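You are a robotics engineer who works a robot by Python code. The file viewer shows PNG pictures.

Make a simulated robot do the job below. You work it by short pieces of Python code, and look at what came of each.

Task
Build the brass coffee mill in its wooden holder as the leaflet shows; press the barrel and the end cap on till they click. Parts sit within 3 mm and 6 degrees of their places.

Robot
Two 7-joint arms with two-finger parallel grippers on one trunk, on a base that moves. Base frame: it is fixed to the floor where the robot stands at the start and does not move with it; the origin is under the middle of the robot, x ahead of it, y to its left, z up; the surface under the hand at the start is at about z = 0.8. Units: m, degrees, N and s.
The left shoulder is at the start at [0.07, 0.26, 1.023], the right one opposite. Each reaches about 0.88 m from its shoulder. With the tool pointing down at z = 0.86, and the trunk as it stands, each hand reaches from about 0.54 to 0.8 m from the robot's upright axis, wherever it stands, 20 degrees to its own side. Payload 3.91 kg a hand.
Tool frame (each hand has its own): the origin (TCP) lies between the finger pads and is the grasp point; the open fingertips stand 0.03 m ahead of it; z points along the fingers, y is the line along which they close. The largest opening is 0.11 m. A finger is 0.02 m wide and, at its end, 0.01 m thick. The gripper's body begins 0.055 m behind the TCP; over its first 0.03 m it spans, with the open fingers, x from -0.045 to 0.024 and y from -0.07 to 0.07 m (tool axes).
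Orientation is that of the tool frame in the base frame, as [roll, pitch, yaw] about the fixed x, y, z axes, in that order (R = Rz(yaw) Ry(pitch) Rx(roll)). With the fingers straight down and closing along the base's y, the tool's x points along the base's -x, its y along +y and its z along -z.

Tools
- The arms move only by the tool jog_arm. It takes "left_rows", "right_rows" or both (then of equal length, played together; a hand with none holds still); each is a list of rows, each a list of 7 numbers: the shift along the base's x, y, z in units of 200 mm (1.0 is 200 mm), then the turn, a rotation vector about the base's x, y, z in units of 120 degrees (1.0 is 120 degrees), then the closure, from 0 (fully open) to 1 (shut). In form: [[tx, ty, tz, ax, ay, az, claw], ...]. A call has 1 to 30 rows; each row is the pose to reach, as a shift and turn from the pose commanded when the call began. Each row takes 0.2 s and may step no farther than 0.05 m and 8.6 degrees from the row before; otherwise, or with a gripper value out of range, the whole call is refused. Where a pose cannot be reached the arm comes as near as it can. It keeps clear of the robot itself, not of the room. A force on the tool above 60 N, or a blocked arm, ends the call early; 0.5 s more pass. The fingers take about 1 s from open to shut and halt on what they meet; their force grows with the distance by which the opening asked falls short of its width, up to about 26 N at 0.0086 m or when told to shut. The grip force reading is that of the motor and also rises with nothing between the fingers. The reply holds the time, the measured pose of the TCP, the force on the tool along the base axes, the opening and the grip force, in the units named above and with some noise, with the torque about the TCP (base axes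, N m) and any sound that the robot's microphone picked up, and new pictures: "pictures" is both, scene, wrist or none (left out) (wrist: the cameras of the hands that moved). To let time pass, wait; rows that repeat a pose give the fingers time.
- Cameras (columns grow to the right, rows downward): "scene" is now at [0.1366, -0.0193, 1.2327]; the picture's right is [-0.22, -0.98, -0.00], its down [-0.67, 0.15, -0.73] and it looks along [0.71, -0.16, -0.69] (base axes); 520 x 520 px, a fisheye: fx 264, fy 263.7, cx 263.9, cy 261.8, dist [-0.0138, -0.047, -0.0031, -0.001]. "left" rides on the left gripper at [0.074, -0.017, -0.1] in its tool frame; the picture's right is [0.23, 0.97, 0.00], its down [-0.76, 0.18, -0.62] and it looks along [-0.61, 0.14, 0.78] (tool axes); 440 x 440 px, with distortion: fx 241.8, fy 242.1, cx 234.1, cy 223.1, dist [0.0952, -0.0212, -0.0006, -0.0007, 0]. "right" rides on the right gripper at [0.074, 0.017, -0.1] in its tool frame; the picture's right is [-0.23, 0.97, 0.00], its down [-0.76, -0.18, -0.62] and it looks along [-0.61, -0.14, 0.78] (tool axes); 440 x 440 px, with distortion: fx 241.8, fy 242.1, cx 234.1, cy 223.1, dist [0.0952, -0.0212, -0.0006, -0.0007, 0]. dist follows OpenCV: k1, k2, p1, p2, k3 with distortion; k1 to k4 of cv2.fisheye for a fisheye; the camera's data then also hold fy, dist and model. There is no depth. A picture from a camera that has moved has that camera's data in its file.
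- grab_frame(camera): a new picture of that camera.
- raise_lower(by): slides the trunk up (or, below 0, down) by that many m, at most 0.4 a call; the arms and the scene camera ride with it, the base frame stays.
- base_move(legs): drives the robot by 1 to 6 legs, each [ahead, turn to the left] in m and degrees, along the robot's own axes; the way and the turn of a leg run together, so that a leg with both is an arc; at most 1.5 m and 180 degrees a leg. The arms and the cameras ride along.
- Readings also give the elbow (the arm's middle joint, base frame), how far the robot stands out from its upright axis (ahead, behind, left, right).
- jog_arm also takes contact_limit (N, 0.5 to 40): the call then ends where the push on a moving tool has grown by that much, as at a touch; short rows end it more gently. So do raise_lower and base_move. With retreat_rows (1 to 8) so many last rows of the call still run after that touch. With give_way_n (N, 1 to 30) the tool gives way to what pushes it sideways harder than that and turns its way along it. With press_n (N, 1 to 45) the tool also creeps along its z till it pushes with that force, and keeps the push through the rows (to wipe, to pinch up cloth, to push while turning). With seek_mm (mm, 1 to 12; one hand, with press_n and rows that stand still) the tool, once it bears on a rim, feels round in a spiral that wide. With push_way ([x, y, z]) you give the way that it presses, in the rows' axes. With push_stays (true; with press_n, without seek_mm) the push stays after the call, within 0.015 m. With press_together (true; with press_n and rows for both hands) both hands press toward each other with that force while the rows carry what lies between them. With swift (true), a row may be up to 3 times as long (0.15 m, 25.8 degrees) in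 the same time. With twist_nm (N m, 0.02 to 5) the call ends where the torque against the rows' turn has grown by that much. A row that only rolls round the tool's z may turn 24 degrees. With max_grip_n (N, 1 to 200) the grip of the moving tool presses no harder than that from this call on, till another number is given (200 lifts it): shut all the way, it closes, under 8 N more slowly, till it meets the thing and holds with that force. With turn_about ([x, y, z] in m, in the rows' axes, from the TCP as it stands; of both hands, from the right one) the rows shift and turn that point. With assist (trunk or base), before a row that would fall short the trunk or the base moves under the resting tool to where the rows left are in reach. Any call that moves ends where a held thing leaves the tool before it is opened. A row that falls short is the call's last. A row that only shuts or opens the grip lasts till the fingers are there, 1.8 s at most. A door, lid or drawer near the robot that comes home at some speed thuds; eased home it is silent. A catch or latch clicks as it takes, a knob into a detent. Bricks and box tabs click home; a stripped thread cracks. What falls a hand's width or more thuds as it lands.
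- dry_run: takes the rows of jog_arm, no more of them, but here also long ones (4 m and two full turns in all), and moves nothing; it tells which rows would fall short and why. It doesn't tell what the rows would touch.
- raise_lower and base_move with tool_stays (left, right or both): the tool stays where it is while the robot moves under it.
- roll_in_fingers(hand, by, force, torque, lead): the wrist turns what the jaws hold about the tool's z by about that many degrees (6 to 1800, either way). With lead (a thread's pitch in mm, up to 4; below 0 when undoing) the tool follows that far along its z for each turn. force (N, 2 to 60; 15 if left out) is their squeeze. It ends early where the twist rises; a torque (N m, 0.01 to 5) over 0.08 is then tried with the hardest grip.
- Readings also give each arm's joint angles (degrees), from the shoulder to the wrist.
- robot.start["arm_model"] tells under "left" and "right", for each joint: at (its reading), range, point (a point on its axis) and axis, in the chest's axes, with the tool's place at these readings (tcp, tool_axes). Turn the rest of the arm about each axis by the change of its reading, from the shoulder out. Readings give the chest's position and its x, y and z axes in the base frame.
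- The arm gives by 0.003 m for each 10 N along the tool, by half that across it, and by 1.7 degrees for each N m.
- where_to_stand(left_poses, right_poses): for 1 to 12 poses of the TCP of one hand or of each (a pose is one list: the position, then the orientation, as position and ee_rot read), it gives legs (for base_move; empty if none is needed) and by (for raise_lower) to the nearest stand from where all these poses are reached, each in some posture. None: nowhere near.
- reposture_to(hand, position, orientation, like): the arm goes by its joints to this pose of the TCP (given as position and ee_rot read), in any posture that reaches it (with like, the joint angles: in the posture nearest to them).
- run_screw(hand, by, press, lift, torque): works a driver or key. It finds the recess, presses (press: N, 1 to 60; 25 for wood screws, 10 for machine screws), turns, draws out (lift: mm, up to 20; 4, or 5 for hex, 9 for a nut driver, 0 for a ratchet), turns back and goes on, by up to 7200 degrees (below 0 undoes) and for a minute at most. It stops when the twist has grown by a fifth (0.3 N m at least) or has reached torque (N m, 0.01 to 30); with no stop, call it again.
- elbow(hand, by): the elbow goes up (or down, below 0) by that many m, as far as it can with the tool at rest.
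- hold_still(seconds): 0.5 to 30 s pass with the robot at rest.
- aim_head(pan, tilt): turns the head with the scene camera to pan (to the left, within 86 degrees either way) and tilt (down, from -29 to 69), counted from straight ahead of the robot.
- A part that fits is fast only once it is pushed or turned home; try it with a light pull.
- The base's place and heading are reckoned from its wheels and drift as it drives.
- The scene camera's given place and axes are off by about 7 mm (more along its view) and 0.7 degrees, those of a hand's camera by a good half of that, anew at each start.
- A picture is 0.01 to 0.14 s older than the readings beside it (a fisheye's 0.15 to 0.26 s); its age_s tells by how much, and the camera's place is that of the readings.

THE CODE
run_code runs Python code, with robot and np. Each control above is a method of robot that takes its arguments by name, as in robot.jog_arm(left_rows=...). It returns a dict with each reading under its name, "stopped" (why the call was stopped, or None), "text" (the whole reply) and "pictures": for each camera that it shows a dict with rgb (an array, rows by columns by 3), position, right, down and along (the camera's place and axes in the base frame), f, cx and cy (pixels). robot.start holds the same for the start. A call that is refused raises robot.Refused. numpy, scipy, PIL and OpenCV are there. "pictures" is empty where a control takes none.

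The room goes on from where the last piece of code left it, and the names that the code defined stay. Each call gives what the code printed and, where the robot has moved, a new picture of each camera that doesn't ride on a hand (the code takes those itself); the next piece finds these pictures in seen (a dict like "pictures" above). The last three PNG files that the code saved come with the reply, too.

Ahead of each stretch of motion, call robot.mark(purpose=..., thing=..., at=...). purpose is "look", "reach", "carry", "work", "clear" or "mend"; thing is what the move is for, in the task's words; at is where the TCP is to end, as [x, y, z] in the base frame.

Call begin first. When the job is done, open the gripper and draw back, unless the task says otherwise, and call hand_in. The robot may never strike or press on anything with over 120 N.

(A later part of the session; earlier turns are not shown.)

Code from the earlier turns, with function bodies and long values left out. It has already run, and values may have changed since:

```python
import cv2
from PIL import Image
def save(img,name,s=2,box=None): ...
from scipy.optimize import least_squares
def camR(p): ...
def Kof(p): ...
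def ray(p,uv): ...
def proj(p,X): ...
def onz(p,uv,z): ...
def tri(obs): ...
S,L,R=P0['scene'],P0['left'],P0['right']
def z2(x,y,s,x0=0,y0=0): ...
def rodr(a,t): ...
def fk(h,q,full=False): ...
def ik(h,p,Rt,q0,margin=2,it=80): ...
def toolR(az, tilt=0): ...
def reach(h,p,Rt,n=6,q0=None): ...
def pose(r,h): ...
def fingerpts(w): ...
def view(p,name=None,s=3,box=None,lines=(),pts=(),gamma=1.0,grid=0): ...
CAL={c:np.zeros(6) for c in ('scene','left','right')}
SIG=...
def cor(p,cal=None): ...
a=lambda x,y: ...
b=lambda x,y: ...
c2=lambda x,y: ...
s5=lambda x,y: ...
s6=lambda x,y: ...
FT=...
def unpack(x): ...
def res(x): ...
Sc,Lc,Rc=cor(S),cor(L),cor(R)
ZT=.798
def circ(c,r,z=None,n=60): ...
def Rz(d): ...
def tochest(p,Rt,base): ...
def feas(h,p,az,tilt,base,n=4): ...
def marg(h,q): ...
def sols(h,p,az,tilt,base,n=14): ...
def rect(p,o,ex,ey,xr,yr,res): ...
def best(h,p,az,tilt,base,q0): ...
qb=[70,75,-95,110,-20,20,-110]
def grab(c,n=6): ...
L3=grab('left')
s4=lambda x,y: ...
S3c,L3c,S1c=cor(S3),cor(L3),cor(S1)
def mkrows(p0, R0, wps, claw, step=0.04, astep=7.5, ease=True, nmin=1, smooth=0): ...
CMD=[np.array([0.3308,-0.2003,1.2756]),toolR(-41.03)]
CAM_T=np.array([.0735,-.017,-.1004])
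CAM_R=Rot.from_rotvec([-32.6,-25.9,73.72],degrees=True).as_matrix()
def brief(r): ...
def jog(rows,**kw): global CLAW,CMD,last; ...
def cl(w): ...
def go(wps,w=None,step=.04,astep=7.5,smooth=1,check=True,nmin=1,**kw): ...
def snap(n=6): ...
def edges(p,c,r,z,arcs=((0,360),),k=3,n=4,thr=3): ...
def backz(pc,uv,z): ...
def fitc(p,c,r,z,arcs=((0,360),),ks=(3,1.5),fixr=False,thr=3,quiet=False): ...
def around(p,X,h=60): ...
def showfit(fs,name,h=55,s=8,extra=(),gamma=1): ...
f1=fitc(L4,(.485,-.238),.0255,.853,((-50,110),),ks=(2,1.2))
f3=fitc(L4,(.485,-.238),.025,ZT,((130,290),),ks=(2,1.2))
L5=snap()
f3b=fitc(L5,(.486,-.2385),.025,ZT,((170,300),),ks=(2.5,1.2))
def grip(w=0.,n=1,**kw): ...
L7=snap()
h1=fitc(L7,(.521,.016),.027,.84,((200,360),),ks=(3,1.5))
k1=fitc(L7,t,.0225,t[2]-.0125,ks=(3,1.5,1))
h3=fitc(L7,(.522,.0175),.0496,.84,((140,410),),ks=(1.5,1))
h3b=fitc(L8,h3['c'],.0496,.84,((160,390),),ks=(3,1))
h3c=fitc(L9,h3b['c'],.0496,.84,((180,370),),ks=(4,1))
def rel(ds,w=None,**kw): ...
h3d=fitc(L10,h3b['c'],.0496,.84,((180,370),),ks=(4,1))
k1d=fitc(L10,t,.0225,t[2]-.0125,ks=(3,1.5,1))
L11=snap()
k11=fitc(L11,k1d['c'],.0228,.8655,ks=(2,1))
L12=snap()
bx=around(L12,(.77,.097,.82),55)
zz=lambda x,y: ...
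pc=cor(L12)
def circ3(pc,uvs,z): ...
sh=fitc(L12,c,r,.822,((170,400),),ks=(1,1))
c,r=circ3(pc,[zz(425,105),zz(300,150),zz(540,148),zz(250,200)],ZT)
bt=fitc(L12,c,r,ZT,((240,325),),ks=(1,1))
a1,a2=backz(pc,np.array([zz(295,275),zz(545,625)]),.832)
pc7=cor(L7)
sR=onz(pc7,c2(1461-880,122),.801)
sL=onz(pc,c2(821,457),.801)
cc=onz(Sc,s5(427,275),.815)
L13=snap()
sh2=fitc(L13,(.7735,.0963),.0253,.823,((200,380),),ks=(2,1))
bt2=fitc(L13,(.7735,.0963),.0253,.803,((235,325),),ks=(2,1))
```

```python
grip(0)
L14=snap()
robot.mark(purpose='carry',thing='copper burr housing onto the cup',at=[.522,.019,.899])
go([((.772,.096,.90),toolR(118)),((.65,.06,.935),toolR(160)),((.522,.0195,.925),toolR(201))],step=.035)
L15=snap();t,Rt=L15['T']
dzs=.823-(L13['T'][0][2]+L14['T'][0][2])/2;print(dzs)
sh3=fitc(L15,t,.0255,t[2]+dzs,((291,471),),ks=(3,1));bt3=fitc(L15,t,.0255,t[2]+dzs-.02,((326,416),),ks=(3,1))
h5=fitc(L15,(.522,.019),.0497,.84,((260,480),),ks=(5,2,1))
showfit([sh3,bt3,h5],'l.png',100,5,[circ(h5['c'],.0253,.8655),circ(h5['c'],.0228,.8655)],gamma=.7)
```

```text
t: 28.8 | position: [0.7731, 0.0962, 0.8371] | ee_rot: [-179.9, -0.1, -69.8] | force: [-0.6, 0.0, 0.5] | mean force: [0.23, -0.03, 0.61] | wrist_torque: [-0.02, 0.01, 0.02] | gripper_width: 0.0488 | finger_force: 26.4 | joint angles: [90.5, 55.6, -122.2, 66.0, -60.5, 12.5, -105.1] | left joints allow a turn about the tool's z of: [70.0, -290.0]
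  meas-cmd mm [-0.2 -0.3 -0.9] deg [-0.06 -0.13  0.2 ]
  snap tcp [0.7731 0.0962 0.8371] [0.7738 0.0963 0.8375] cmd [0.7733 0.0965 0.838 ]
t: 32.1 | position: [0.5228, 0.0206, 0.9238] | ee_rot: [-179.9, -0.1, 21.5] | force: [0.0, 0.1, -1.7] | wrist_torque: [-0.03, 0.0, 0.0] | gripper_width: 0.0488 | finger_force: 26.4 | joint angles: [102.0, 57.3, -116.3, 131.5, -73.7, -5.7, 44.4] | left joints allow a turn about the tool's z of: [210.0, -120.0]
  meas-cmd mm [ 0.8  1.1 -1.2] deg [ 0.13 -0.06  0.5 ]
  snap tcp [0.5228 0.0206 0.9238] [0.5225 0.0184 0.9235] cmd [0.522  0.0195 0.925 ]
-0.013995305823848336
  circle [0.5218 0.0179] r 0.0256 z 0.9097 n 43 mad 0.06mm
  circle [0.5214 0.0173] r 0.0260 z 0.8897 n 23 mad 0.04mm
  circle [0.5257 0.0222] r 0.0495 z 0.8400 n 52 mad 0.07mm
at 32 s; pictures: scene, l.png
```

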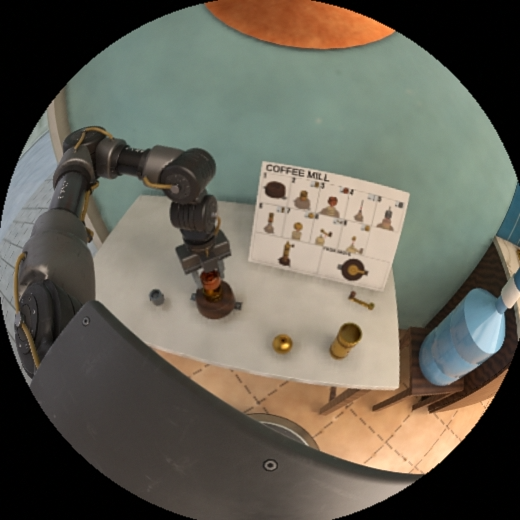

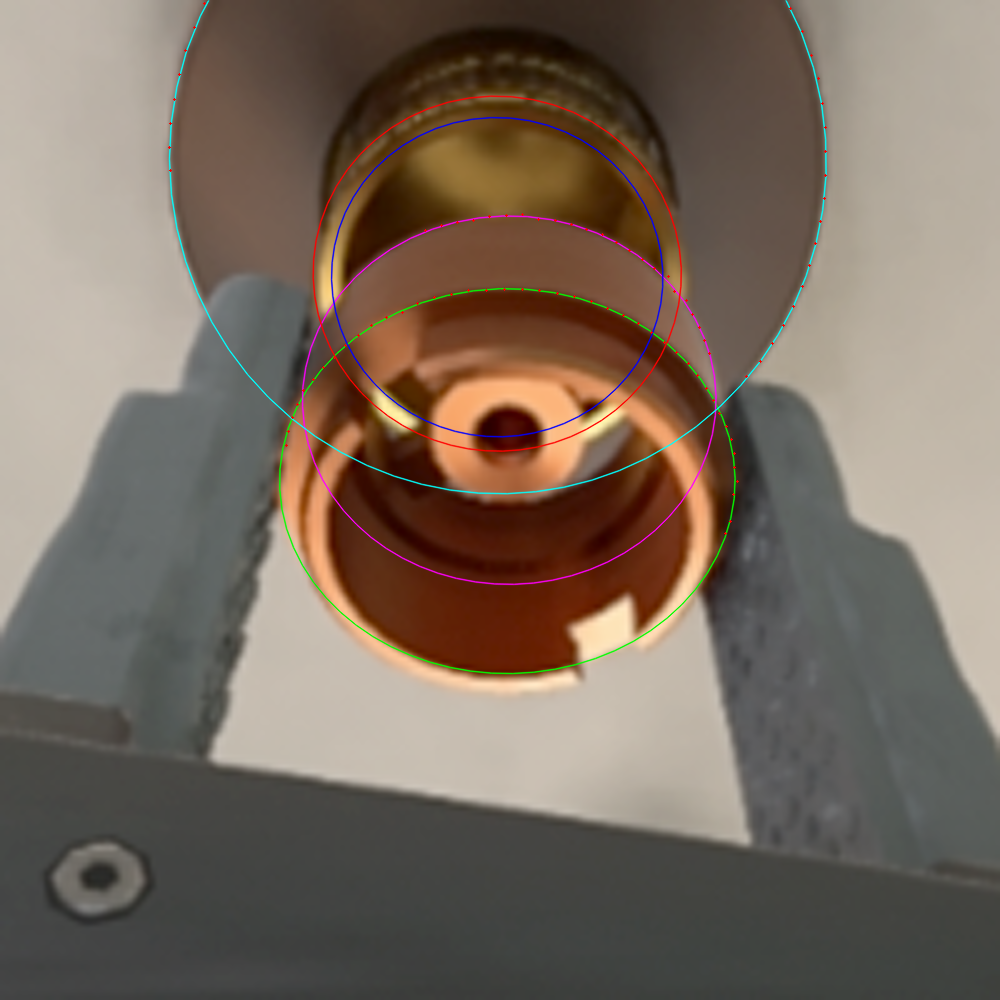

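```python
c5=fitc(L15,(.5252,.0216),.0226,.8655,((300,460),),ks=(2,1))
f5=fitc(L5,(.4865,-.2385),.0227,.853,ks=(2,1));h11=fitc(L11,h3d['c'],.0496,.84,((190,370),),ks=(3,1))
# circles: name -> (object, z0, r0, fits)
CI={'cupO':('cupT',.853,.025,[f1]),'cupI':('cupT',.853,.0227,[f5]),'cupB':('cupT',ZT,.025,[f3,f3b]),
'hT':('hold',.84,.0496,[h3,h3b,h3c,h3d,h11,h5]),'hI':('cupH',.8655,.0227,[k11,c5]),'hC':('hold',.84,.0277,[h1]),
'cS':('cop',.823,.0253,[sh,sh2]),'cB':('cop',.803,.0253,[bt,bt2])}
HELD=[(k1,.0125),(sh3,.014)]
def calib(CI,ties,verbose=True):
    objs=sorted({v[0] for v in CI.values()});cn=list(CI);vs=[]
    for v in CI.values():
        for f in v[3]:
            if not any(f['p'] is w for w in vs): vs.append(f['p'])
    oc={o:np.mean([f['c'] for v in CI.values() if v[0]==o for f in v[3]],0) for o in objs}
    dat=[]
    for j,n in enumerate(cn):
        for f in CI[n][3]:
            e=f['e'][f['inl']];dat.append((j,objs.index(CI[n][0]),[f['p'] is w for w in vs].index(True),ray(f['p'],e)@camR(f['p'])))
    no,nc,nv=len(objs),len(cn),len(vs);R0s=[camR(p) for p in vs]
    def un(x): return x[:6],x[6:9],x[9:9+2*no].reshape(-1,2),x[9+2*no:9+2*no+2*nc].reshape(-1,2),x[9+2*no+2*nc:].reshape(-1,6)
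    def res(x):
        e,f,O,C,V=un(x);r=[e/SIG['left'],(f-[.01,.056,.03])/[.0005,.001,.001],(V/[.001,.001,.001,.0005,.0005,.0005]).ravel()]
        Re=cv2.Rodrigues(e[:3].copy())[0]
        cams=[(p['position']+R0@e[3:]+v[3:],cv2.Rodrigues(v[:3].copy())[0]@R0@Re) for p,R0,v in zip(vs,R0s,V)]
        for j,o,k,d in dat:
            t,Rm=cams[k];dw=d@Rm.T;s=(C[j,0]-t[2])/dw[:,2];Xe=t[:2]+dw[:,:2]*s[:,None]
            r.append((np.linalg.norm(Xe-O[o],axis=1)-C[j,1])/(s/242)/.15*np.sqrt(6/len(d)))
        Ct={n:C[j] for j,n in enumerate(cn)};Ot=dict(zip(objs,O));r.append(ties(Ct,Ot))
        pt=dict(L);pt['position']=CAM_T;pt['right'],pt['down'],pt['along']=CAM_R.T;pt=cor(pt,{'left':e})
        for p,h,sx,sy,uv in FT:
            if p is L: r.append((proj(pt,f*[sx,sy,1])[0]-uv)/[2.5,1])
        for fh,z in HELD:
            uv=proj(cor(fh['p'],fh.get('cal')),[*fh['c'],fh['z']])[0];r.append([onz(pt,uv,z)[1]/.0004])
        return np.concatenate(r)
    x0=np.r_[CAL['left'],.01,.056,.03,np.array([oc[o] for o in objs]).ravel(),np.array([CI[n][1:3] for n in cn]).ravel(),np.zeros(6*nv)]
    s=least_squares(res,x0,x_scale=.001);e,f,O,C,V=un(s.x)
    sd=np.sqrt(np.diag(np.linalg.inv(s.jac.T@s.jac)))
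    print('cost',s.cost,'cal',e,'sd',sd[:6],'f',f);print(dict(zip(objs,O)));print(dict(zip(cn,C)));print(np.round(V*1e3,1))
    return e
CAL0={k:v.copy() for k,v in CAL.items()}
for fh,z in HELD: fh['cal']=CAL0
def ties(C,O):
    return np.r_[(C['cupO'][0]-C['cupI'][0])/.0003,(C['cupO'][1]-C['cupB'][1])/.0002,(C['cupI'][1]-C['hI'][1])/.0001,(C['hT'][0]-C['hC'][0])/.0005,(C['cS'][1]-C['cB'][1])/.0002,(C['cS'][1]-C['cupO'][1])/.0002,(O['hold']-O['cupH'])/.0005,(C['hI'][0]-C['cupI'][0]-.0125)/.002]
e=calib(CI,ties)
```

```text
circle [0.5252 0.0208] r 0.0227 z 0.8655 n 35 mad 0.07mm
  circle [ 0.4872 -0.2389] r 0.0230 z 0.8530 n 90 mad 0.06mm
  circle [0.5219 0.0185] r 0.0496 z 0.8400 n 37 mad 0.07mm
cost 55.109559157125815 cal [-0.0111 -0.0045  0.0034 -0.0006 -0.0001  0.0029] sd [0.0025 0.0032 0.0037 0.0005 0.0007 0.0015] f [0.0098 0.0552 0.0299]
{'cop': array([0.7744, 0.098 ]), 'cupH': array([0.5228, 0.0211]), 'cupT': array([ 0.4886, -0.239 ]), 'hold': array([0.5223, 0.0217])}
{'cupO': array([0.8535, 0.0247]), 'cupI': array([0.8536, 0.0224]), 'cupB': array([0.8004, 0.0248]), 'hT': array([0.8373, 0.0497]), 'hI': array([0.8654, 0.0224]), 'hC': array([0.838 , 0.0273]), 'cS': array([0.8243, 0.0248]), 'cB': array([0.8069, 0.025 ])}
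[[-0.2  0.  -0.1  0.  -0.3  0.3]
 [-0.1 -0.2  0.  -0.   0.3 -0.3]
 [ 0.5  0.  -0.  -0.   0.5 -0.2]
 [-0.1  0.3  0.1 -0.3 -0.2 -0.1]
 [ 0.2  0.2 -0.   0.   0.   0.6]
 [-0.2 -0.2 -0.1  0.4 -0.3 -0.4]
 [ 0.1  0.1  0.  -0.1  0.1 -0. ]
 [-0.3 -0.1  0.  -0.  -0.1  0.2]
 [-0.4 -0.3 -0.   0.3 -0.4 -0.2]
 [ 0.4  0.1  0.  -0.3  0.4  0.2]]
at 32 s; pictures: none, as the robot has not moved
```

```python
CAL['left']=e.copy();ZT=.8
t,Rt=L15['T'];dzs=.8243-.837
sh3=fitc(L15,t,.025,t[2]+dzs,((291,471),),ks=(3,1));c5=fitc(L15,(.5228,.0211),.0224,.8654,((300,460),),ks=(2,1))
d=np.r_[c5['c']-sh3['c'],0];print(d,t)
tgt=CMD[0]+d;tgt[2]=.908
go([(tgt,CMD[1])],step=.012)
L16=snap();t,Rt=L16['T']
sh4=fitc(L16,sh3['c']+d[:2],.025,t[2]+dzs,((291,471),),ks=(2,1));h6=fitc(L16,(.5223,.0217),.0497,.8373,((270,470),),ks=(3,1))
showfit([sh4,h6],'l.png',100,5,[circ(h6['c'],.025,.8654)],gamma=.7)
```

```text
circle [0.5208 0.0175] r 0.0265 z 0.9110 n 30 mad 0.14mm
  circle [0.523  0.0213] r 0.0223 z 0.8654 n 35 mad 0.06mm
[0.0022 0.0038 0.    ] [0.5226 0.0195 0.9237]
t: 33.0 | position: [0.5263, 0.024, 0.9058] | ee_rot: [-179.9, 0.0, 21.4] | force: [0.1, 0.0, -1.9] | wrist_torque: [0.01, -0.03, 0.0] | gripper_width: 0.0488 | finger_force: 26.2 | joint angles: [99.5, 57.9, -116.8, 130.0, -72.3, -7.9, 42.1] | left joints allow a turn about the tool's z of: [210.0, -130.0]
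  meas-cmd mm [ 2.1  0.7 -2.2] deg [0.09 0.04 0.4 ]
  snap tcp [0.5263 0.024  0.9058] [0.5258 0.0234 0.9077] cmd [0.5242 0.0233 0.908 ]
  circle [0.5233 0.0207] r 0.0246 z 0.8941 n 25 mad 0.18mm
  circle [0.5231 0.0222] r 0.0495 z 0.8373 n 47 mad 0.05mm
at 33 s; pictures: scene, l.png
```

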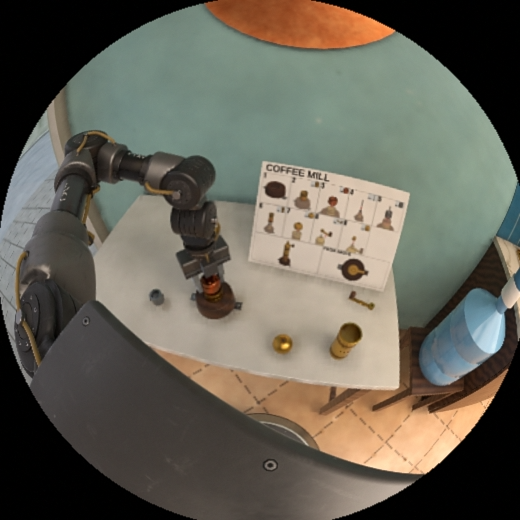

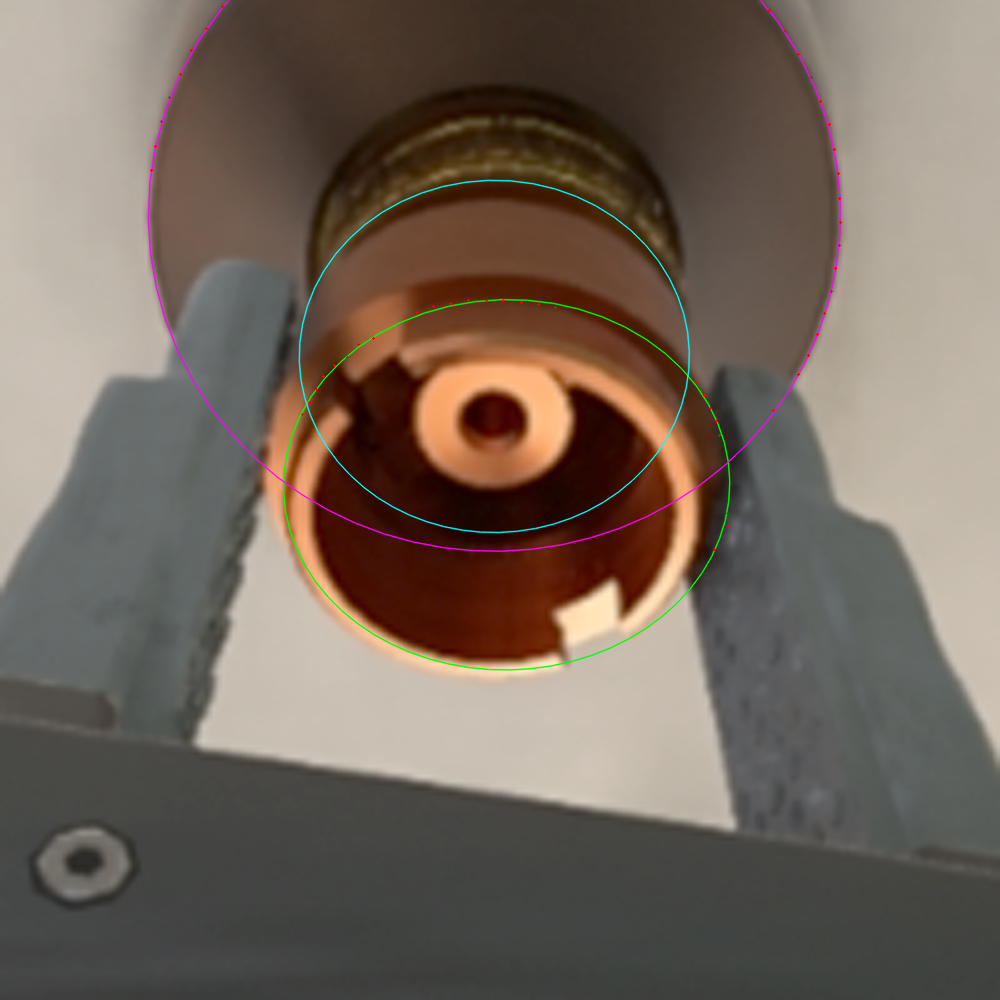

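```python
def refit(f,p,z,r=None):
    Xe=backz(cor(p),f['e'][f['inl']],z)[:,:2];c0,r0=circ3(cor(p),f['e'][f['inl']],z)
    s=least_squares(lambda x:np.linalg.norm(Xe-x[:2],axis=1)-(r or x[2]),np.r_[c0,r0],x_scale=.001)
    g=dict(f);g.update(c=s.x[:2],r=r or s.x[2],z=z,p=p);print('  refit',g['c'],'r %.4f z %.4f'%(g['r'],z));return g
sh4=refit(HELD[1][0],L16,t[2]+dzs);bt4=refit(bt3,L16,t[2]+dzs-.0174,.025)
sh4=fitc(L16,sh4['c'],sh4['r'],sh4['z'],((291,471),),ks=(1,1))
showfit([sh4,bt4,h6],'l.png',70,7,[circ(h6['c'],.025,.8654)],gamma=.6);print(t)
```

```text
refit [0.5245 0.0234] r 0.0248 z 0.8941
  refit [0.5246 0.0234] r 0.0250 z 0.8767
  circle [0.5245 0.0234] r 0.0248 z 0.8941 n 42 mad 0.05mm
[0.526  0.0237 0.9068]
at 33 s; pictures: l.png
```

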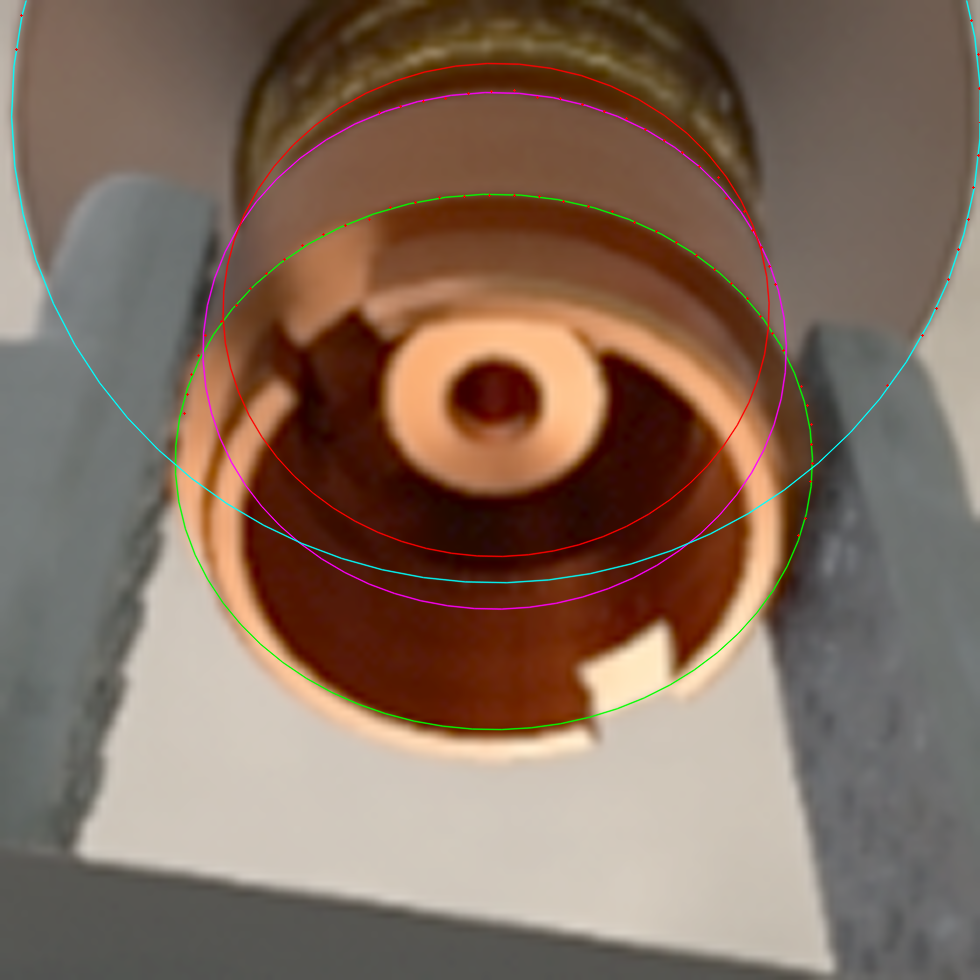

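```python
bx=around(L16,[*sh4['c'],sh4['z']],70);zz=lambda x,y:z2(x,y,7,*bx[:2]);pc=cor(L16)
q=backz(pc,np.array([zz(295,400),zz(382,337),zz(590,722),zz(672,675)]),sh4['z']+.008);v=q[:2].mean(0)-q[2:].mean(0);print('notch heading',np.degrees(np.arctan2(v[1],v[0])),np.linalg.norm(q[0]-q[1]),np.linalg.norm(q[2]-q[3]),q.mean(0))
for dz in (-.016,-.014,-.012): print('hub',dz,circ3(pc,[zz(381,405),zz(608,405),zz(495,495),zz(420,335),zz(575,338)],sh4['z']+dz),circ3(pc,[zz(446,398),zz(543,398),zz(495,357),zz(495,442)],sh4['z']+dz))
tgt=CMD[0]+[-.001,-.0014,0]
go([(tgt+[0,0,-.001],CMD[1]),(tgt+[0,0,-.016],CMD[1])],step=.002,smooth=0,contact_limit=7)
L17=snap();t,Rt=L17['T']
sh5=refit(sh4,L17,t[2]+dzs);sh5=fitc(L17,sh5['c'],sh5['r'],sh5['z'],((291,471),),ks=(1.5,1));h7=fitc(L17,(.5223,.0217),.0497,.8373,((270,470),),ks=(3,1))
showfit([sh5,h7],'l.png',70,7,gamma=.6)
S17=grab('scene');view(S17,'s.png',12,(180,255,250,325))
```

```text
notch heading 70.22822516284117 0.007993261505019066 0.008058765360927696 [0.5252 0.0236 0.9021]
hub -0.016 (array([0.5233, 0.0223]), np.float64(0.009506906443698879)) (array([0.5237, 0.0227]), np.float64(0.004196307124942625))
hub -0.014 (array([0.5243, 0.023 ]), np.float64(0.009357122816283436)) (array([0.5247, 0.0234]), np.float64(0.004130193283698915))
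hub -0.012 (array([0.5252, 0.0237]), np.float64(0.009207339188837354)) (array([0.5257, 0.024 ]), np.float64(0.004064079442578341))
(cmd reset) stopped in row 9 (left hand): the force on the tool changed by as much as was asked; the commanded pose now lies on the row's line, as far along as the tool got
t: 35.4 | position: [0.5244, 0.0239, 0.8982] | ee_rot: [179.8, 0.0, 21.3] | force: [-0.2, -0.4, -2.1] | wrist_torque: [0.01, 0.01, 0.05] | gripper_width: 0.0488 | finger_force: 25.8 | joint angles: [97.7, 57.5, -116.9, 129.4, -71.4, -9.7, 41.7] | left joints allow a turn about the tool's z of: [210.0, -130.0] | stopped in row 9 (left hand): the force on the tool changed by as much as was asked; the commanded pose now lies on the row's line, as far along as the tool got
  meas-cmd mm [0. 0. 0.] deg [0. 0. 0.]
  snap tcp [0.5244 0.0239 0.8982] [0.5242 0.0208 0.8977] cmd [0.5244 0.0239 0.8982]
  refit [0.5228 0.0219] r 0.0248 z 0.8853
  circle [0.5227 0.0219] r 0.0249 z 0.8853 n 41 mad 0.07mm
  circle [0.5218 0.0218] r 0.0499 z 0.8373 n 47 mad 0.06mm
at 35 s; pictures: scene, l.png, s.png
```

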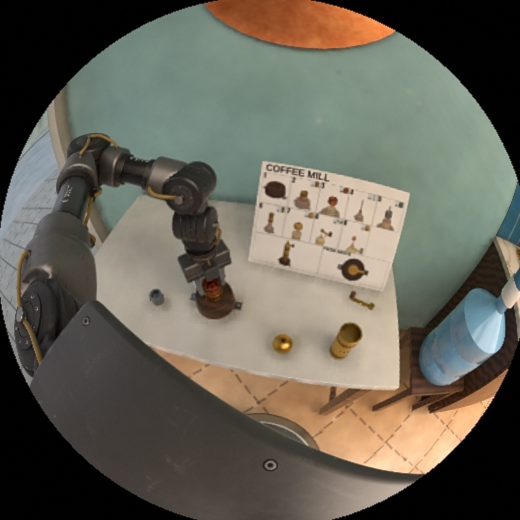

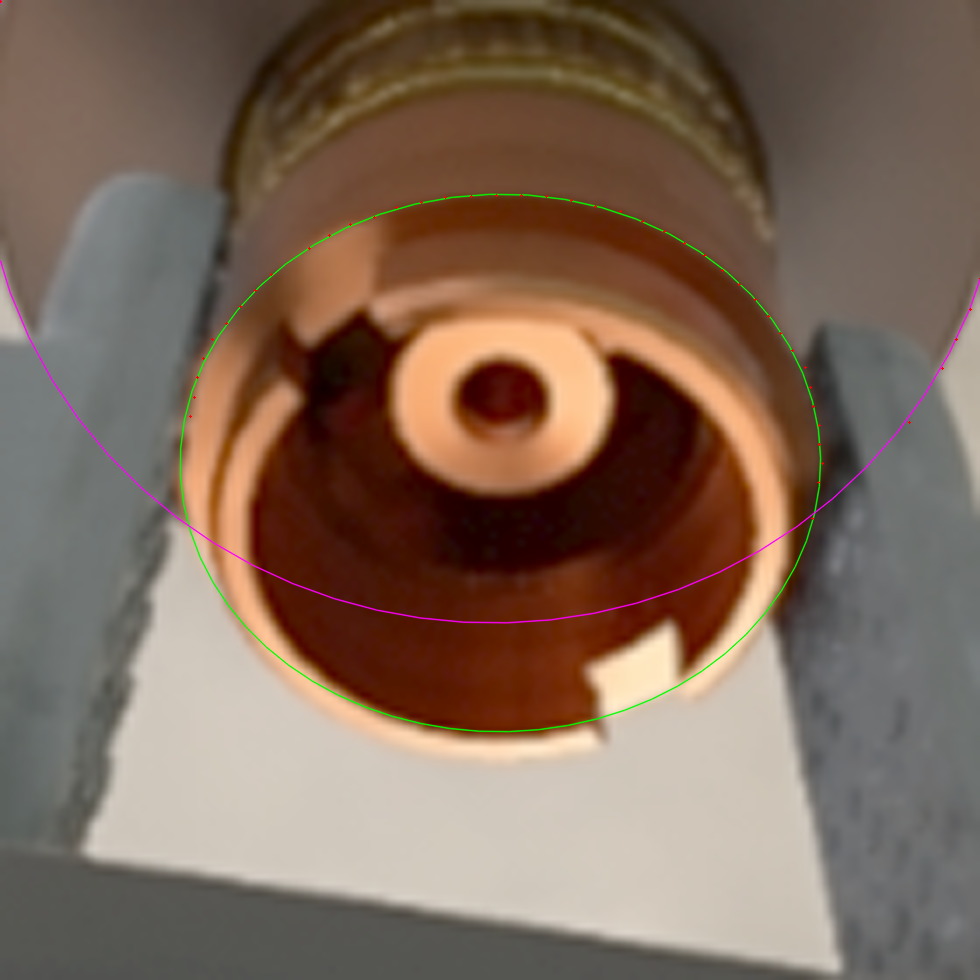

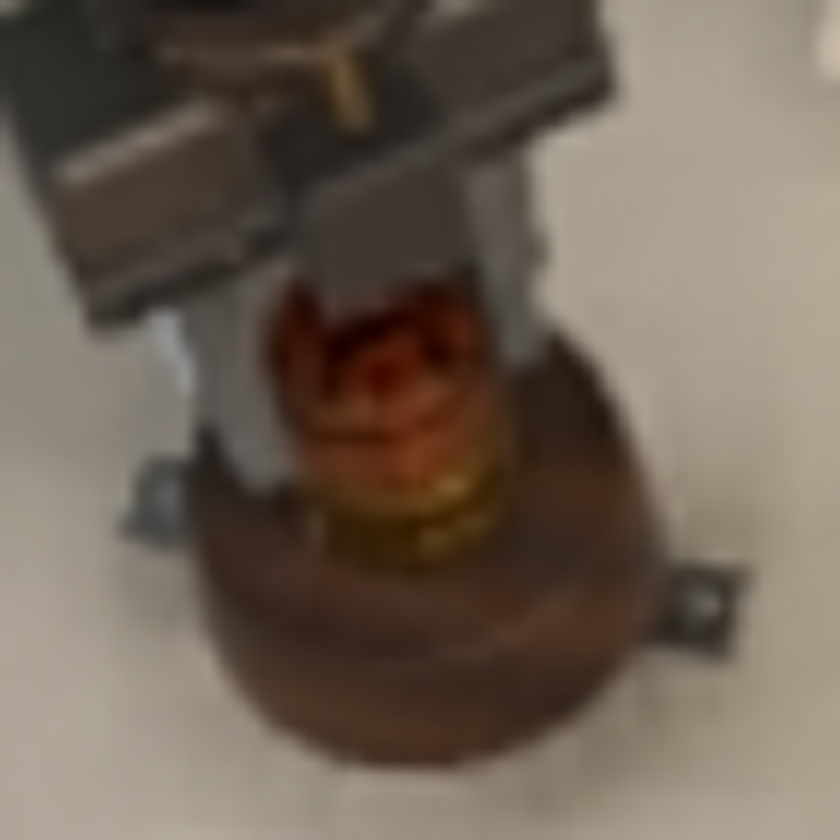

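```python
robot.mark(purpose='clear',thing='copper burr housing',at=[.524,.022,.95])
grip(.066)
L18=snap();sh6=fitc(L18,sh5['c'],sh5['r'],sh5['z'],((291,471),),ks=(2,1));h8=fitc(L18,(.5223,.0217),.0497,.8373,((270,470),),ks=(3,1))
CMD[0]=(L18['T'][0]+L17['T'][0])/2
showfit([sh6],'l.png',70,7,gamma=.6)
sR=onz(cor(L7),c2(1461-880,122),.803);hh=refit(h3,L7,.8373);print('tab',np.degrees(np.arctan2(hh['c'][1]-sR[1],hh['c'][0]-sR[0])))
BASE=(0,0,-41.04,1.2225)
for tl in (-45,-60):
  for z in (.91,1.0,1.1):
    print(tl,z,[(az,int(best('left',(.5225,.0215,z),az,tl,BASE,qb)[0])) for az in range(0,181,15)])
for tl in (-45,-60): print('ring',[(az,int(best('left',(.55,.193,.835),az,tl,BASE,qb)[0])) for az in range(0,221,15)])
print('shaft',[(az,int(best('left',(.947,.088,.955),az,-45,BASE,qb)[0])) for az in range(120,221,15)])
```

```text
t: 36.0 | position: [0.5234, 0.0225, 0.8965] | ee_rot: [179.8, 0.0, 21.3] | force: [0.6, 0.5, 0.2] | mean force: [0.03, -0.21, -1.14] | wrist_torque: [0.01, 0.0, 0.03] | gripper_width: 0.0658 | finger_force: 0.2 | joint angles: [97.7, 57.5, -116.9, 129.5, -71.4, -9.8, 41.9] | left joints allow a turn about the tool's z of: [210.0, -130.0]
  meas-cmd mm [-1.  -1.4 -1.7] deg [0. 0. 0.]
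  snap tcp [0.5234 0.0225 0.8965] [0.5219 0.0219 0.8985] cmd [0.5244 0.0239 0.8982]
  circle [0.5225 0.0223] r 0.0246 z 0.8853 n 44 mad 0.05mm
  circle [0.5214 0.0218] r 0.0497 z 0.8373 n 48 mad 0.07mm
  refit [0.5223 0.021 ] r 0.0498 z 0.8373
tab 68.30887071700171
-45 0.91 [(0, -1), (15, 2), (30, 12), (45, 25), (60, 25), (75, 19), (90, 13), (105, 7), (120, 2), (135, -1), (150, -1), (165, -1), (180, -1)]
-45 1.0 [(0, -1), (15, 4), (30, 15), (45, 25), (60, 19), (75, 12), (90, 5), (105, -1), (120, -1), (135, -1), (150, -1), (165, -1), (180, -1)]
-45 1.1 [(0, -1), (15, 2), (30, 18), (45, 21), (60, 17), (75, 10), (90, 2), (105, -1), (120, -1), (135, -1), (150, -1), (165, -1), (180, -1)]
-60 0.91 [(0, -1), (15, -1), (30, 12), (45, 21), (60, 32), (75, 24), (90, 17), (105, 11), (120, 4), (135, 0), (150, -1), (165, -1), (180, -1)]
-60 1.0 [(0, -1), (15, 0), (30, 15), (45, 30), (60, 24), (75, 16), (90, 8), (105, 1), (120, -1), (135, -1), (150, -1), (165, -1), (180, -1)]
-60 1.1 [(0, -1), (15, -1), (30, 21), (45, 27), (60, 20), (75, 12), (90, 4), (105, -1), (120, -1), (135, -1), (150, -1), (165, -1), (180, -1)]
ring [(0, -1), (15, -1), (30, -1), (45, -1), (60, 21), (75, 30), (90, 33), (105, 28), (120, 22), (135, 17), (150, 12), (165, 9), (180, 6), (195, 7), (210, 9)]
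ring [(0, -1), (15, -1), (30, -1), (45, -1), (60, 15), (75, 31), (90, 30), (105, 30), (120, 25), (135, 15), (150, 15), (165, 12), (180, 4), (195, -1), (210, -1)]
shaft [(120, 30), (135, 46), (150, 49), (165, 46), (180, 39), (195, 30), (210, 30)]
at 36 s; pictures: scene, l.png
```

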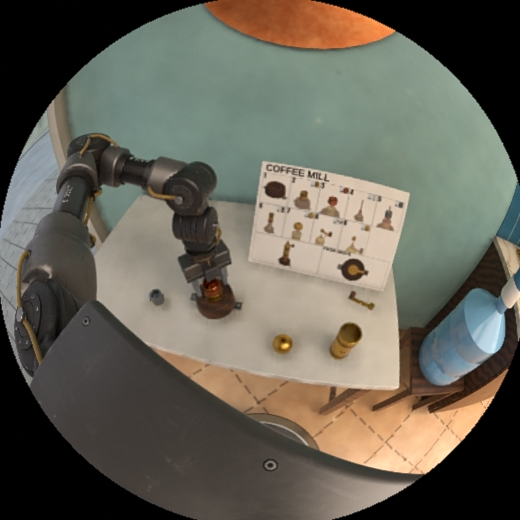

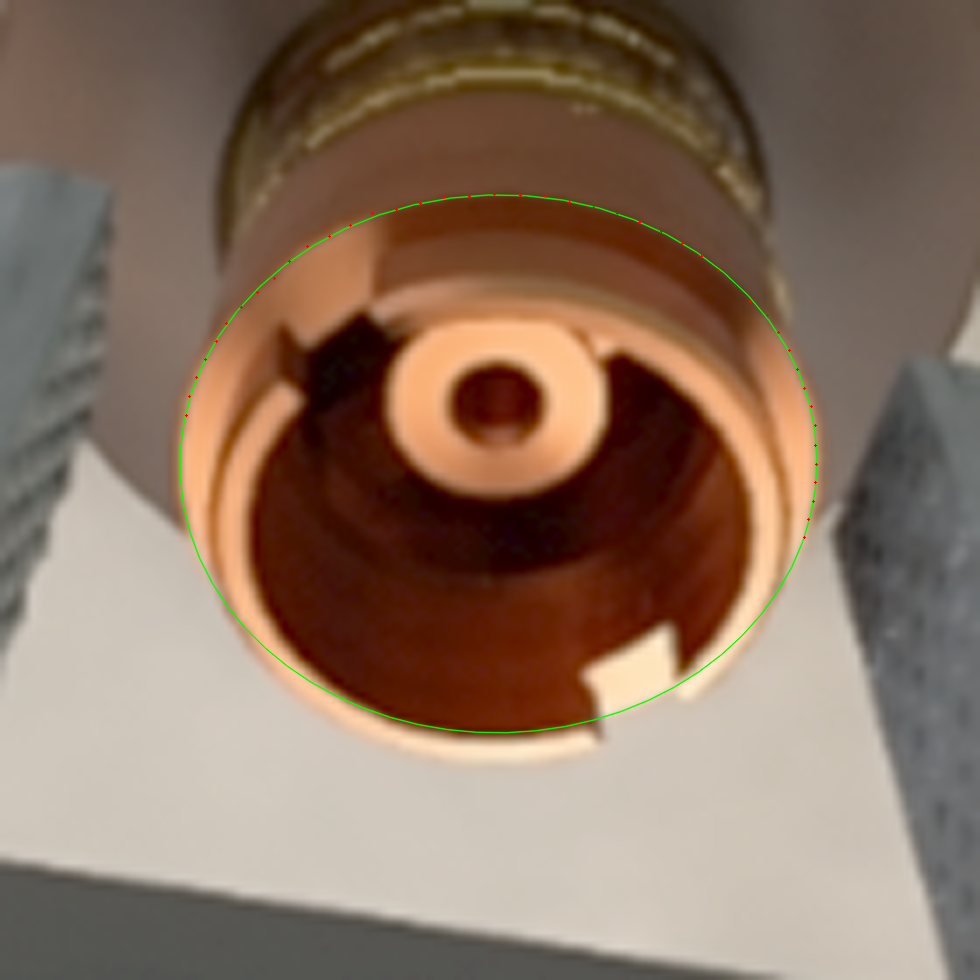

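```python
robot.mark(purpose='reach',thing='shaft with the cone burr',at=[.947,.092,.955])
Rg=toolR(160,-45);G=np.array([.957,.088,.945]);hdv=np.array([np.cos(np.radians(-20)),np.sin(np.radians(-20)),0])
go([(CMD[0]+[0,0,.065],CMD[1]),(G-.015*Rg[:,2]-.055*hdv+[0,0,.005],Rg)],step=.04)
L19=snap();S19=grab('scene')
view(cor(L19),'l.png',2,None,[np.array([[.957,.088,.81],[.957,.088,.995]])])
view(cor(L19),'l2.png',5,(150,50,320,290),gamma=.7)
```

```text
t: 38.8 | position: [0.8964, 0.1104, 0.9602] | ee_rot: [-179.6, -45.1, -20.4] | force: [0.0, -0.1, 0.3] | wrist_torque: [0.0, 0.0, -0.02] | gripper_width: 0.0658 | finger_force: 0.0 | joint angles: [101.5, 72.6, -123.6, 80.7, -28.7, -15.2, -63.7] | left joints allow a turn about the tool's z of: [110.0, -250.0]
  meas-cmd mm [ 1.1 -0.  -0.4] deg [ 0.23 -0.19 -0.12]
  snap tcp [0.8964 0.1104 0.9602] [0.8962 0.1102 0.9604] cmd [0.8953 0.1104 0.9606]
at 39 s; pictures: scene, l.png, l2.png
```

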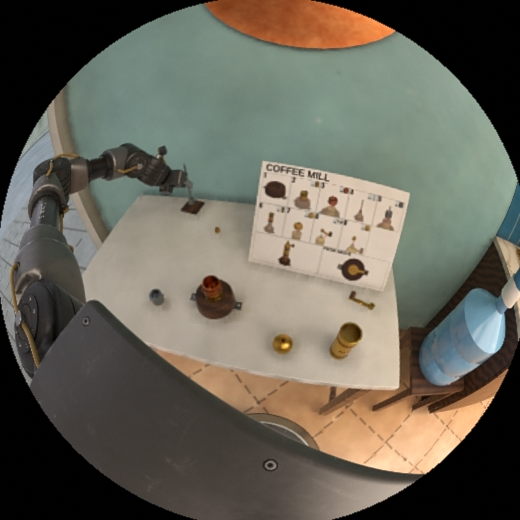

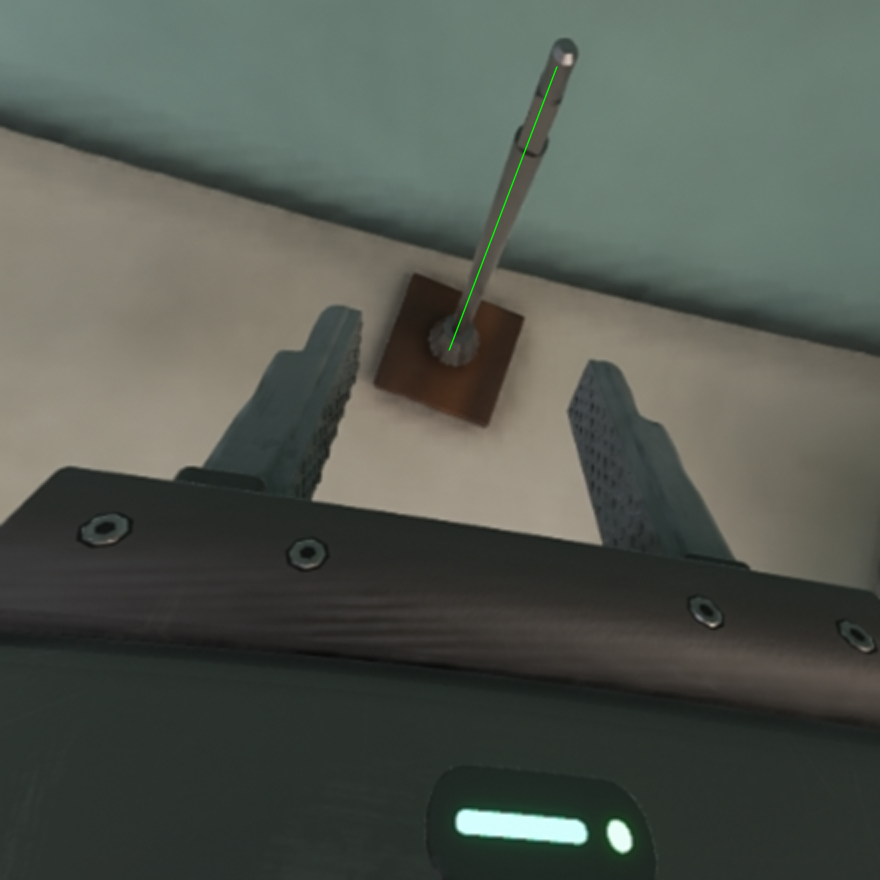

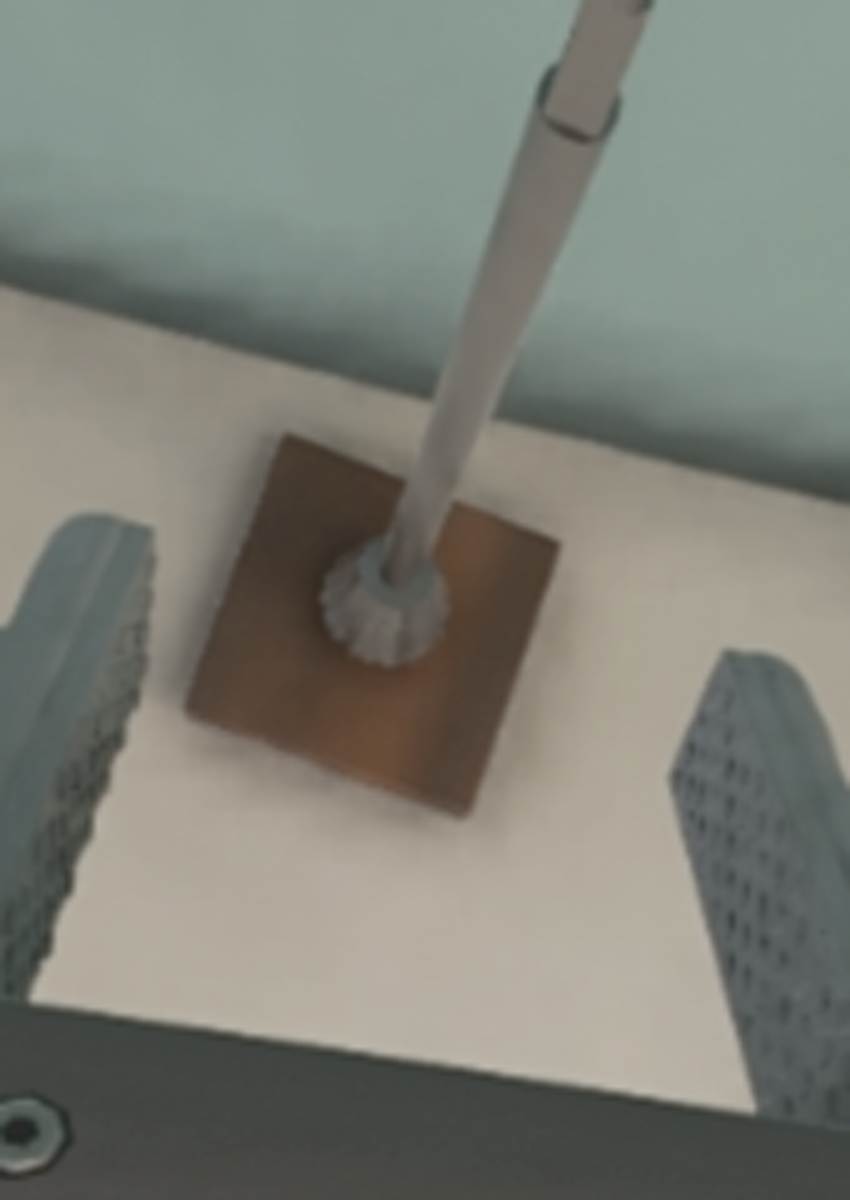

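```python
pc=cor(L19);zz=lambda x,y:z2(x,y,5,150,50)
for z in (.806,.81):
    q=backz(pc,np.array([zz(286,431),zz(563,541),zz(468,812),zz(185,707)]),z);print(z,q.mean(0),[(round(np.degrees(np.arctan2(*(q[i]-q[i-1])[1::-1])),1),round(np.linalg.norm(q[i]-q[i-1]),4)) for i in range(4)])
    print(circ3(pc,[zz(320,600),zz(385,667),zz(452,602),zz(340,650),zz(433,648),zz(345,553)],z+.002))
for n,uv in (('tip',(565,51)),('sqtop',(549,94)),('sqbot',(532,141))):
    print(n,[onz(pc,c2(*uv),z) for z in np.arange(.96,1.001,.01)])
view(pc,'l.png',12,(245,10,305,90),gamma=.8)
```

```text
0.806 [0.9585 0.0858 0.806 ] [(np.float64(-29.8), np.float64(0.0688)), (np.float64(-119.4), np.float64(0.0694)), (np.float64(149.6), np.float64(0.0694)), (np.float64(60.0), np.float64(0.0685))]
(array([0.962 , 0.0836]), np.float64(0.015114908819099005))
0.81 [0.9574 0.0865 0.81  ] [(np.float64(-29.8), np.float64(0.0678)), (np.float64(-119.4), np.float64(0.0683)), (np.float64(149.6), np.float64(0.0684)), (np.float64(60.0), np.float64(0.0675))]
(array([0.9609, 0.0843]), np.float64(0.014892927047386633))
tip [array([0.9906, 0.0667, 0.96  ]), array([0.9817, 0.0721, 0.97  ]), array([0.9729, 0.0776, 0.98  ]), array([0.9641, 0.0831, 0.99  ]), array([0.9552, 0.0885, 1.    ])]
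sqtop [array([0.9797, 0.0733, 0.96  ]), array([0.9718, 0.0782, 0.97  ]), array([0.9638, 0.0831, 0.98  ]), array([0.9559, 0.088 , 0.99  ]), array([0.948 , 0.0929, 1.    ])]
sqbot [array([0.9679, 0.0803, 0.96  ]), array([0.9609, 0.0846, 0.97  ]), array([0.954 , 0.0889, 0.98  ]), array([0.947 , 0.0933, 0.99  ]), array([0.9401, 0.0976, 1.    ])]
at 39 s; pictures: l.png
```

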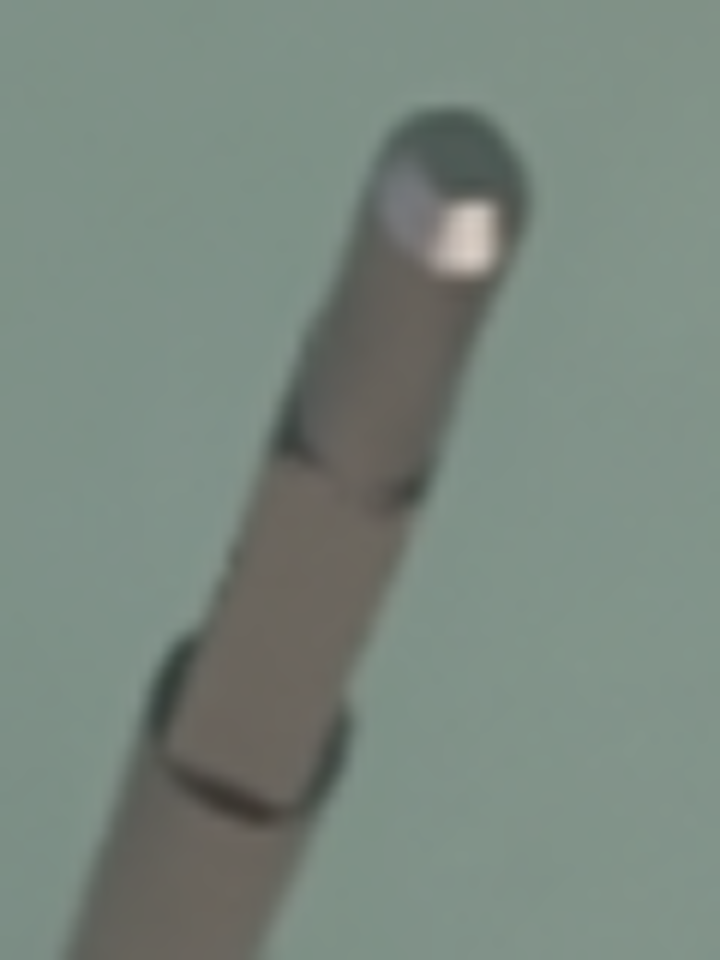

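```python
zz=lambda x,y:z2(x,y,12,245,10)
for u,v,z in [((165,752),(290,812),.974),((278,448),(418,512),.987)]:
    q=backz(pc,np.array([zz(*u),zz(*v)]),z);print(np.degrees(np.arctan2(*(q[1]-q[0])[1::-1])),np.linalg.norm(q[1]-q[0]))
TIP19=zz(455,152)
Rg=toolR(150,-45);G=np.array([.958,.0864,.948])
go([(G-.015*Rg[:,2]-[.001,0,0],Rg)],w=.03,step=.02)
L20=snap()
view(cor(L20),'l.png',8,(180,110,300,240),[np.array([[.958,.0864,.82],[.958,.0864,.9965]]),circ((.958,.0864),.0143,.821)],gamma=.7)
```

```text
-121.13424287423375 0.005320621289214556
-119.18375976673896 0.005228713180986511
t: 40.1 | position: [0.947, 0.0928, 0.9589] | ee_rot: [-179.7, -45.2, -30.2] | force: [0.5, -0.1, -0.7] | wrist_torque: [0.01, -0.01, 0.04] | gripper_width: 0.0303 | finger_force: 0.0 | joint angles: [96.0, 64.6, -123.2, 61.1, -22.0, 3.6, -72.3] | left joints allow a turn about the tool's z of: [110.0, -360.0]
  meas-cmd mm [-0.8  1.1  0.3] deg [ 0.08 -0.28  0.01]
  snap tcp [0.947  0.0928 0.9589] [0.9492 0.0907 0.9588] cmd [0.9478 0.0917 0.9586]
at 40 s; pictures: scene, l.png
```

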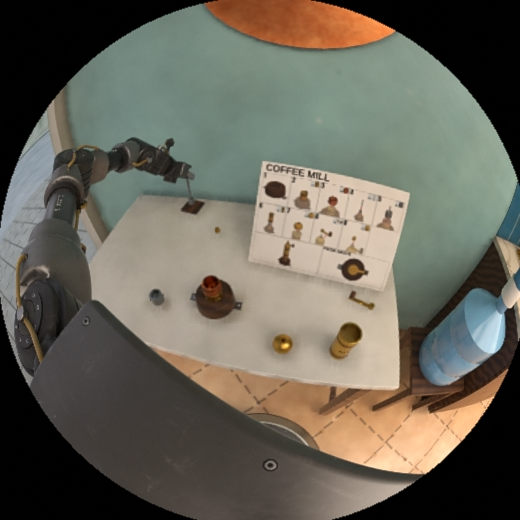

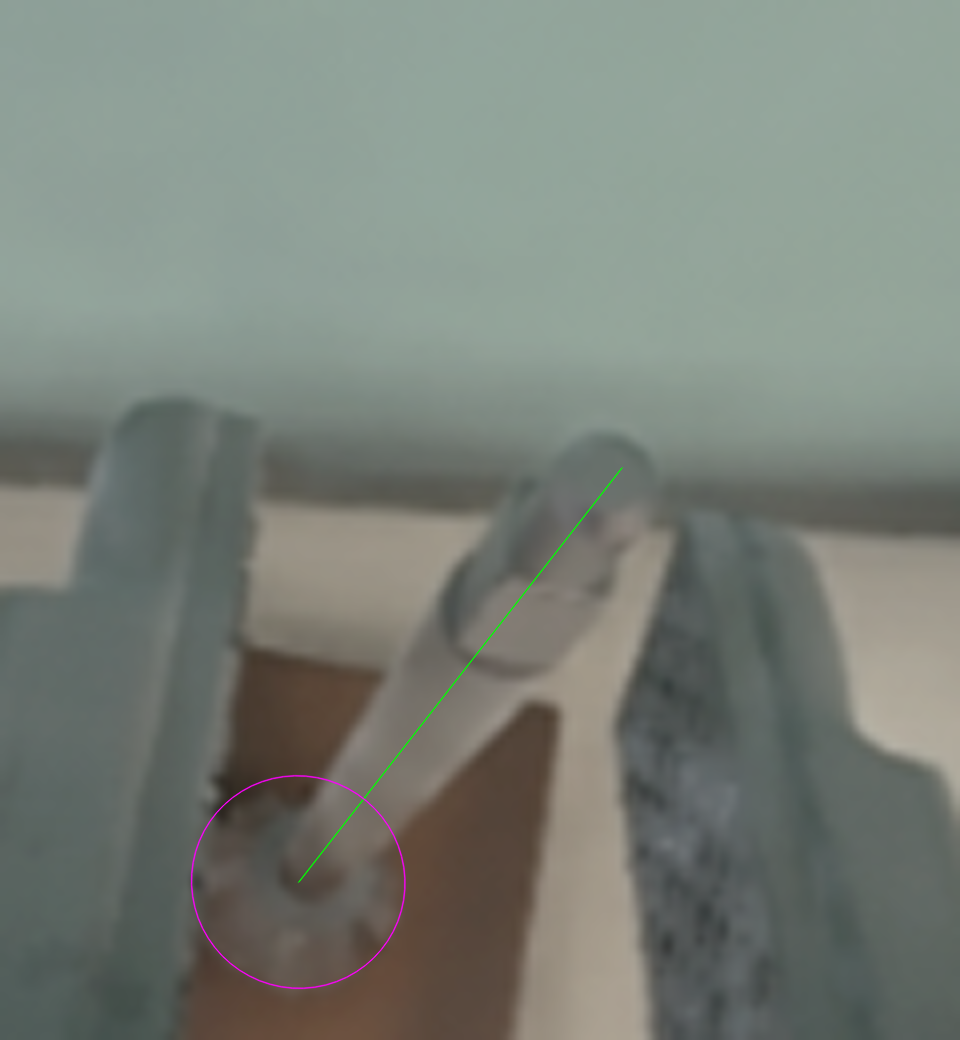

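```python
zz=lambda x,y:z2(x,y,8,180,110)
print('tip',tri([(cor(L19),TIP19),(cor(L20),zz(608,468))]))
grip(0)
L21=snap();S21=grab('scene')
robot.mark(purpose='carry',thing='shaft into the burr housing',at=[.526,.031,1.02])
go([(CMD[0]+[0,0,.035],CMD[1])],step=.009)
L22=snap();S22=grab('scene')
Image.fromarray(np.hstack([view(cor(p),None,6,(170,110,300,260),gamma=.7) for p in (L21,L22)])).save('l.png')
Image.fromarray(np.hstack([view(cor(p),None,10,(155,140,225,225),gamma=.7) for p in (S21,S22)])).save('s.png')
```

```text
tip (array([0.9577, 0.0875, 0.9985]), [array([-0.4,  0. ]), array([ 0.4, -0. ])])
t: 40.9 | position: [0.9472, 0.0929, 0.9587] | ee_rot: [-179.7, -45.3, -30.2] | force: [-0.1, 0.2, 0.2] | mean force: [0.07, -0.04, 0.26] | wrist_torque: [0.03, -0.01, -0.01] | gripper_width: 0.0072 | finger_force: 26.1 | joint angles: [95.9, 64.6, -123.1, 61.1, -21.9, 3.6, -72.3] | left joints allow a turn about the tool's z of: [110.0, -360.0]
  meas-cmd mm [-0.6  1.2  0.1] deg [ 0.03 -0.37  0.01]
  snap tcp [0.9472 0.0929 0.9587] [0.9494 0.0908 0.9586] cmd [0.9478 0.0917 0.9586]
t: 42.3 | position: [0.9481, 0.0914, 0.9915] | ee_rot: [-179.7, -45.2, -30.2] | force: [0.6, -0.8, -1.0] | wrist_torque: [0.03, 0.02, 0.03] | gripper_width: 0.0072 | finger_force: 26.2 | joint angles: [101.1, 65.8, -122.5, 62.9, -27.3, 3.3, -73.8] | left joints allow a turn about the tool's z of: [110.0, -360.0]
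  meas-cmd mm [ 0.3 -0.3 -2.1] deg [ 0.08 -0.28  0.01]
  snap tcp [0.9481 0.0914 0.9915] [0.9493 0.0918 0.9933] cmd [0.9478 0.0917 0.9936]
at 42 s; pictures: scene, l.png, s.png
```

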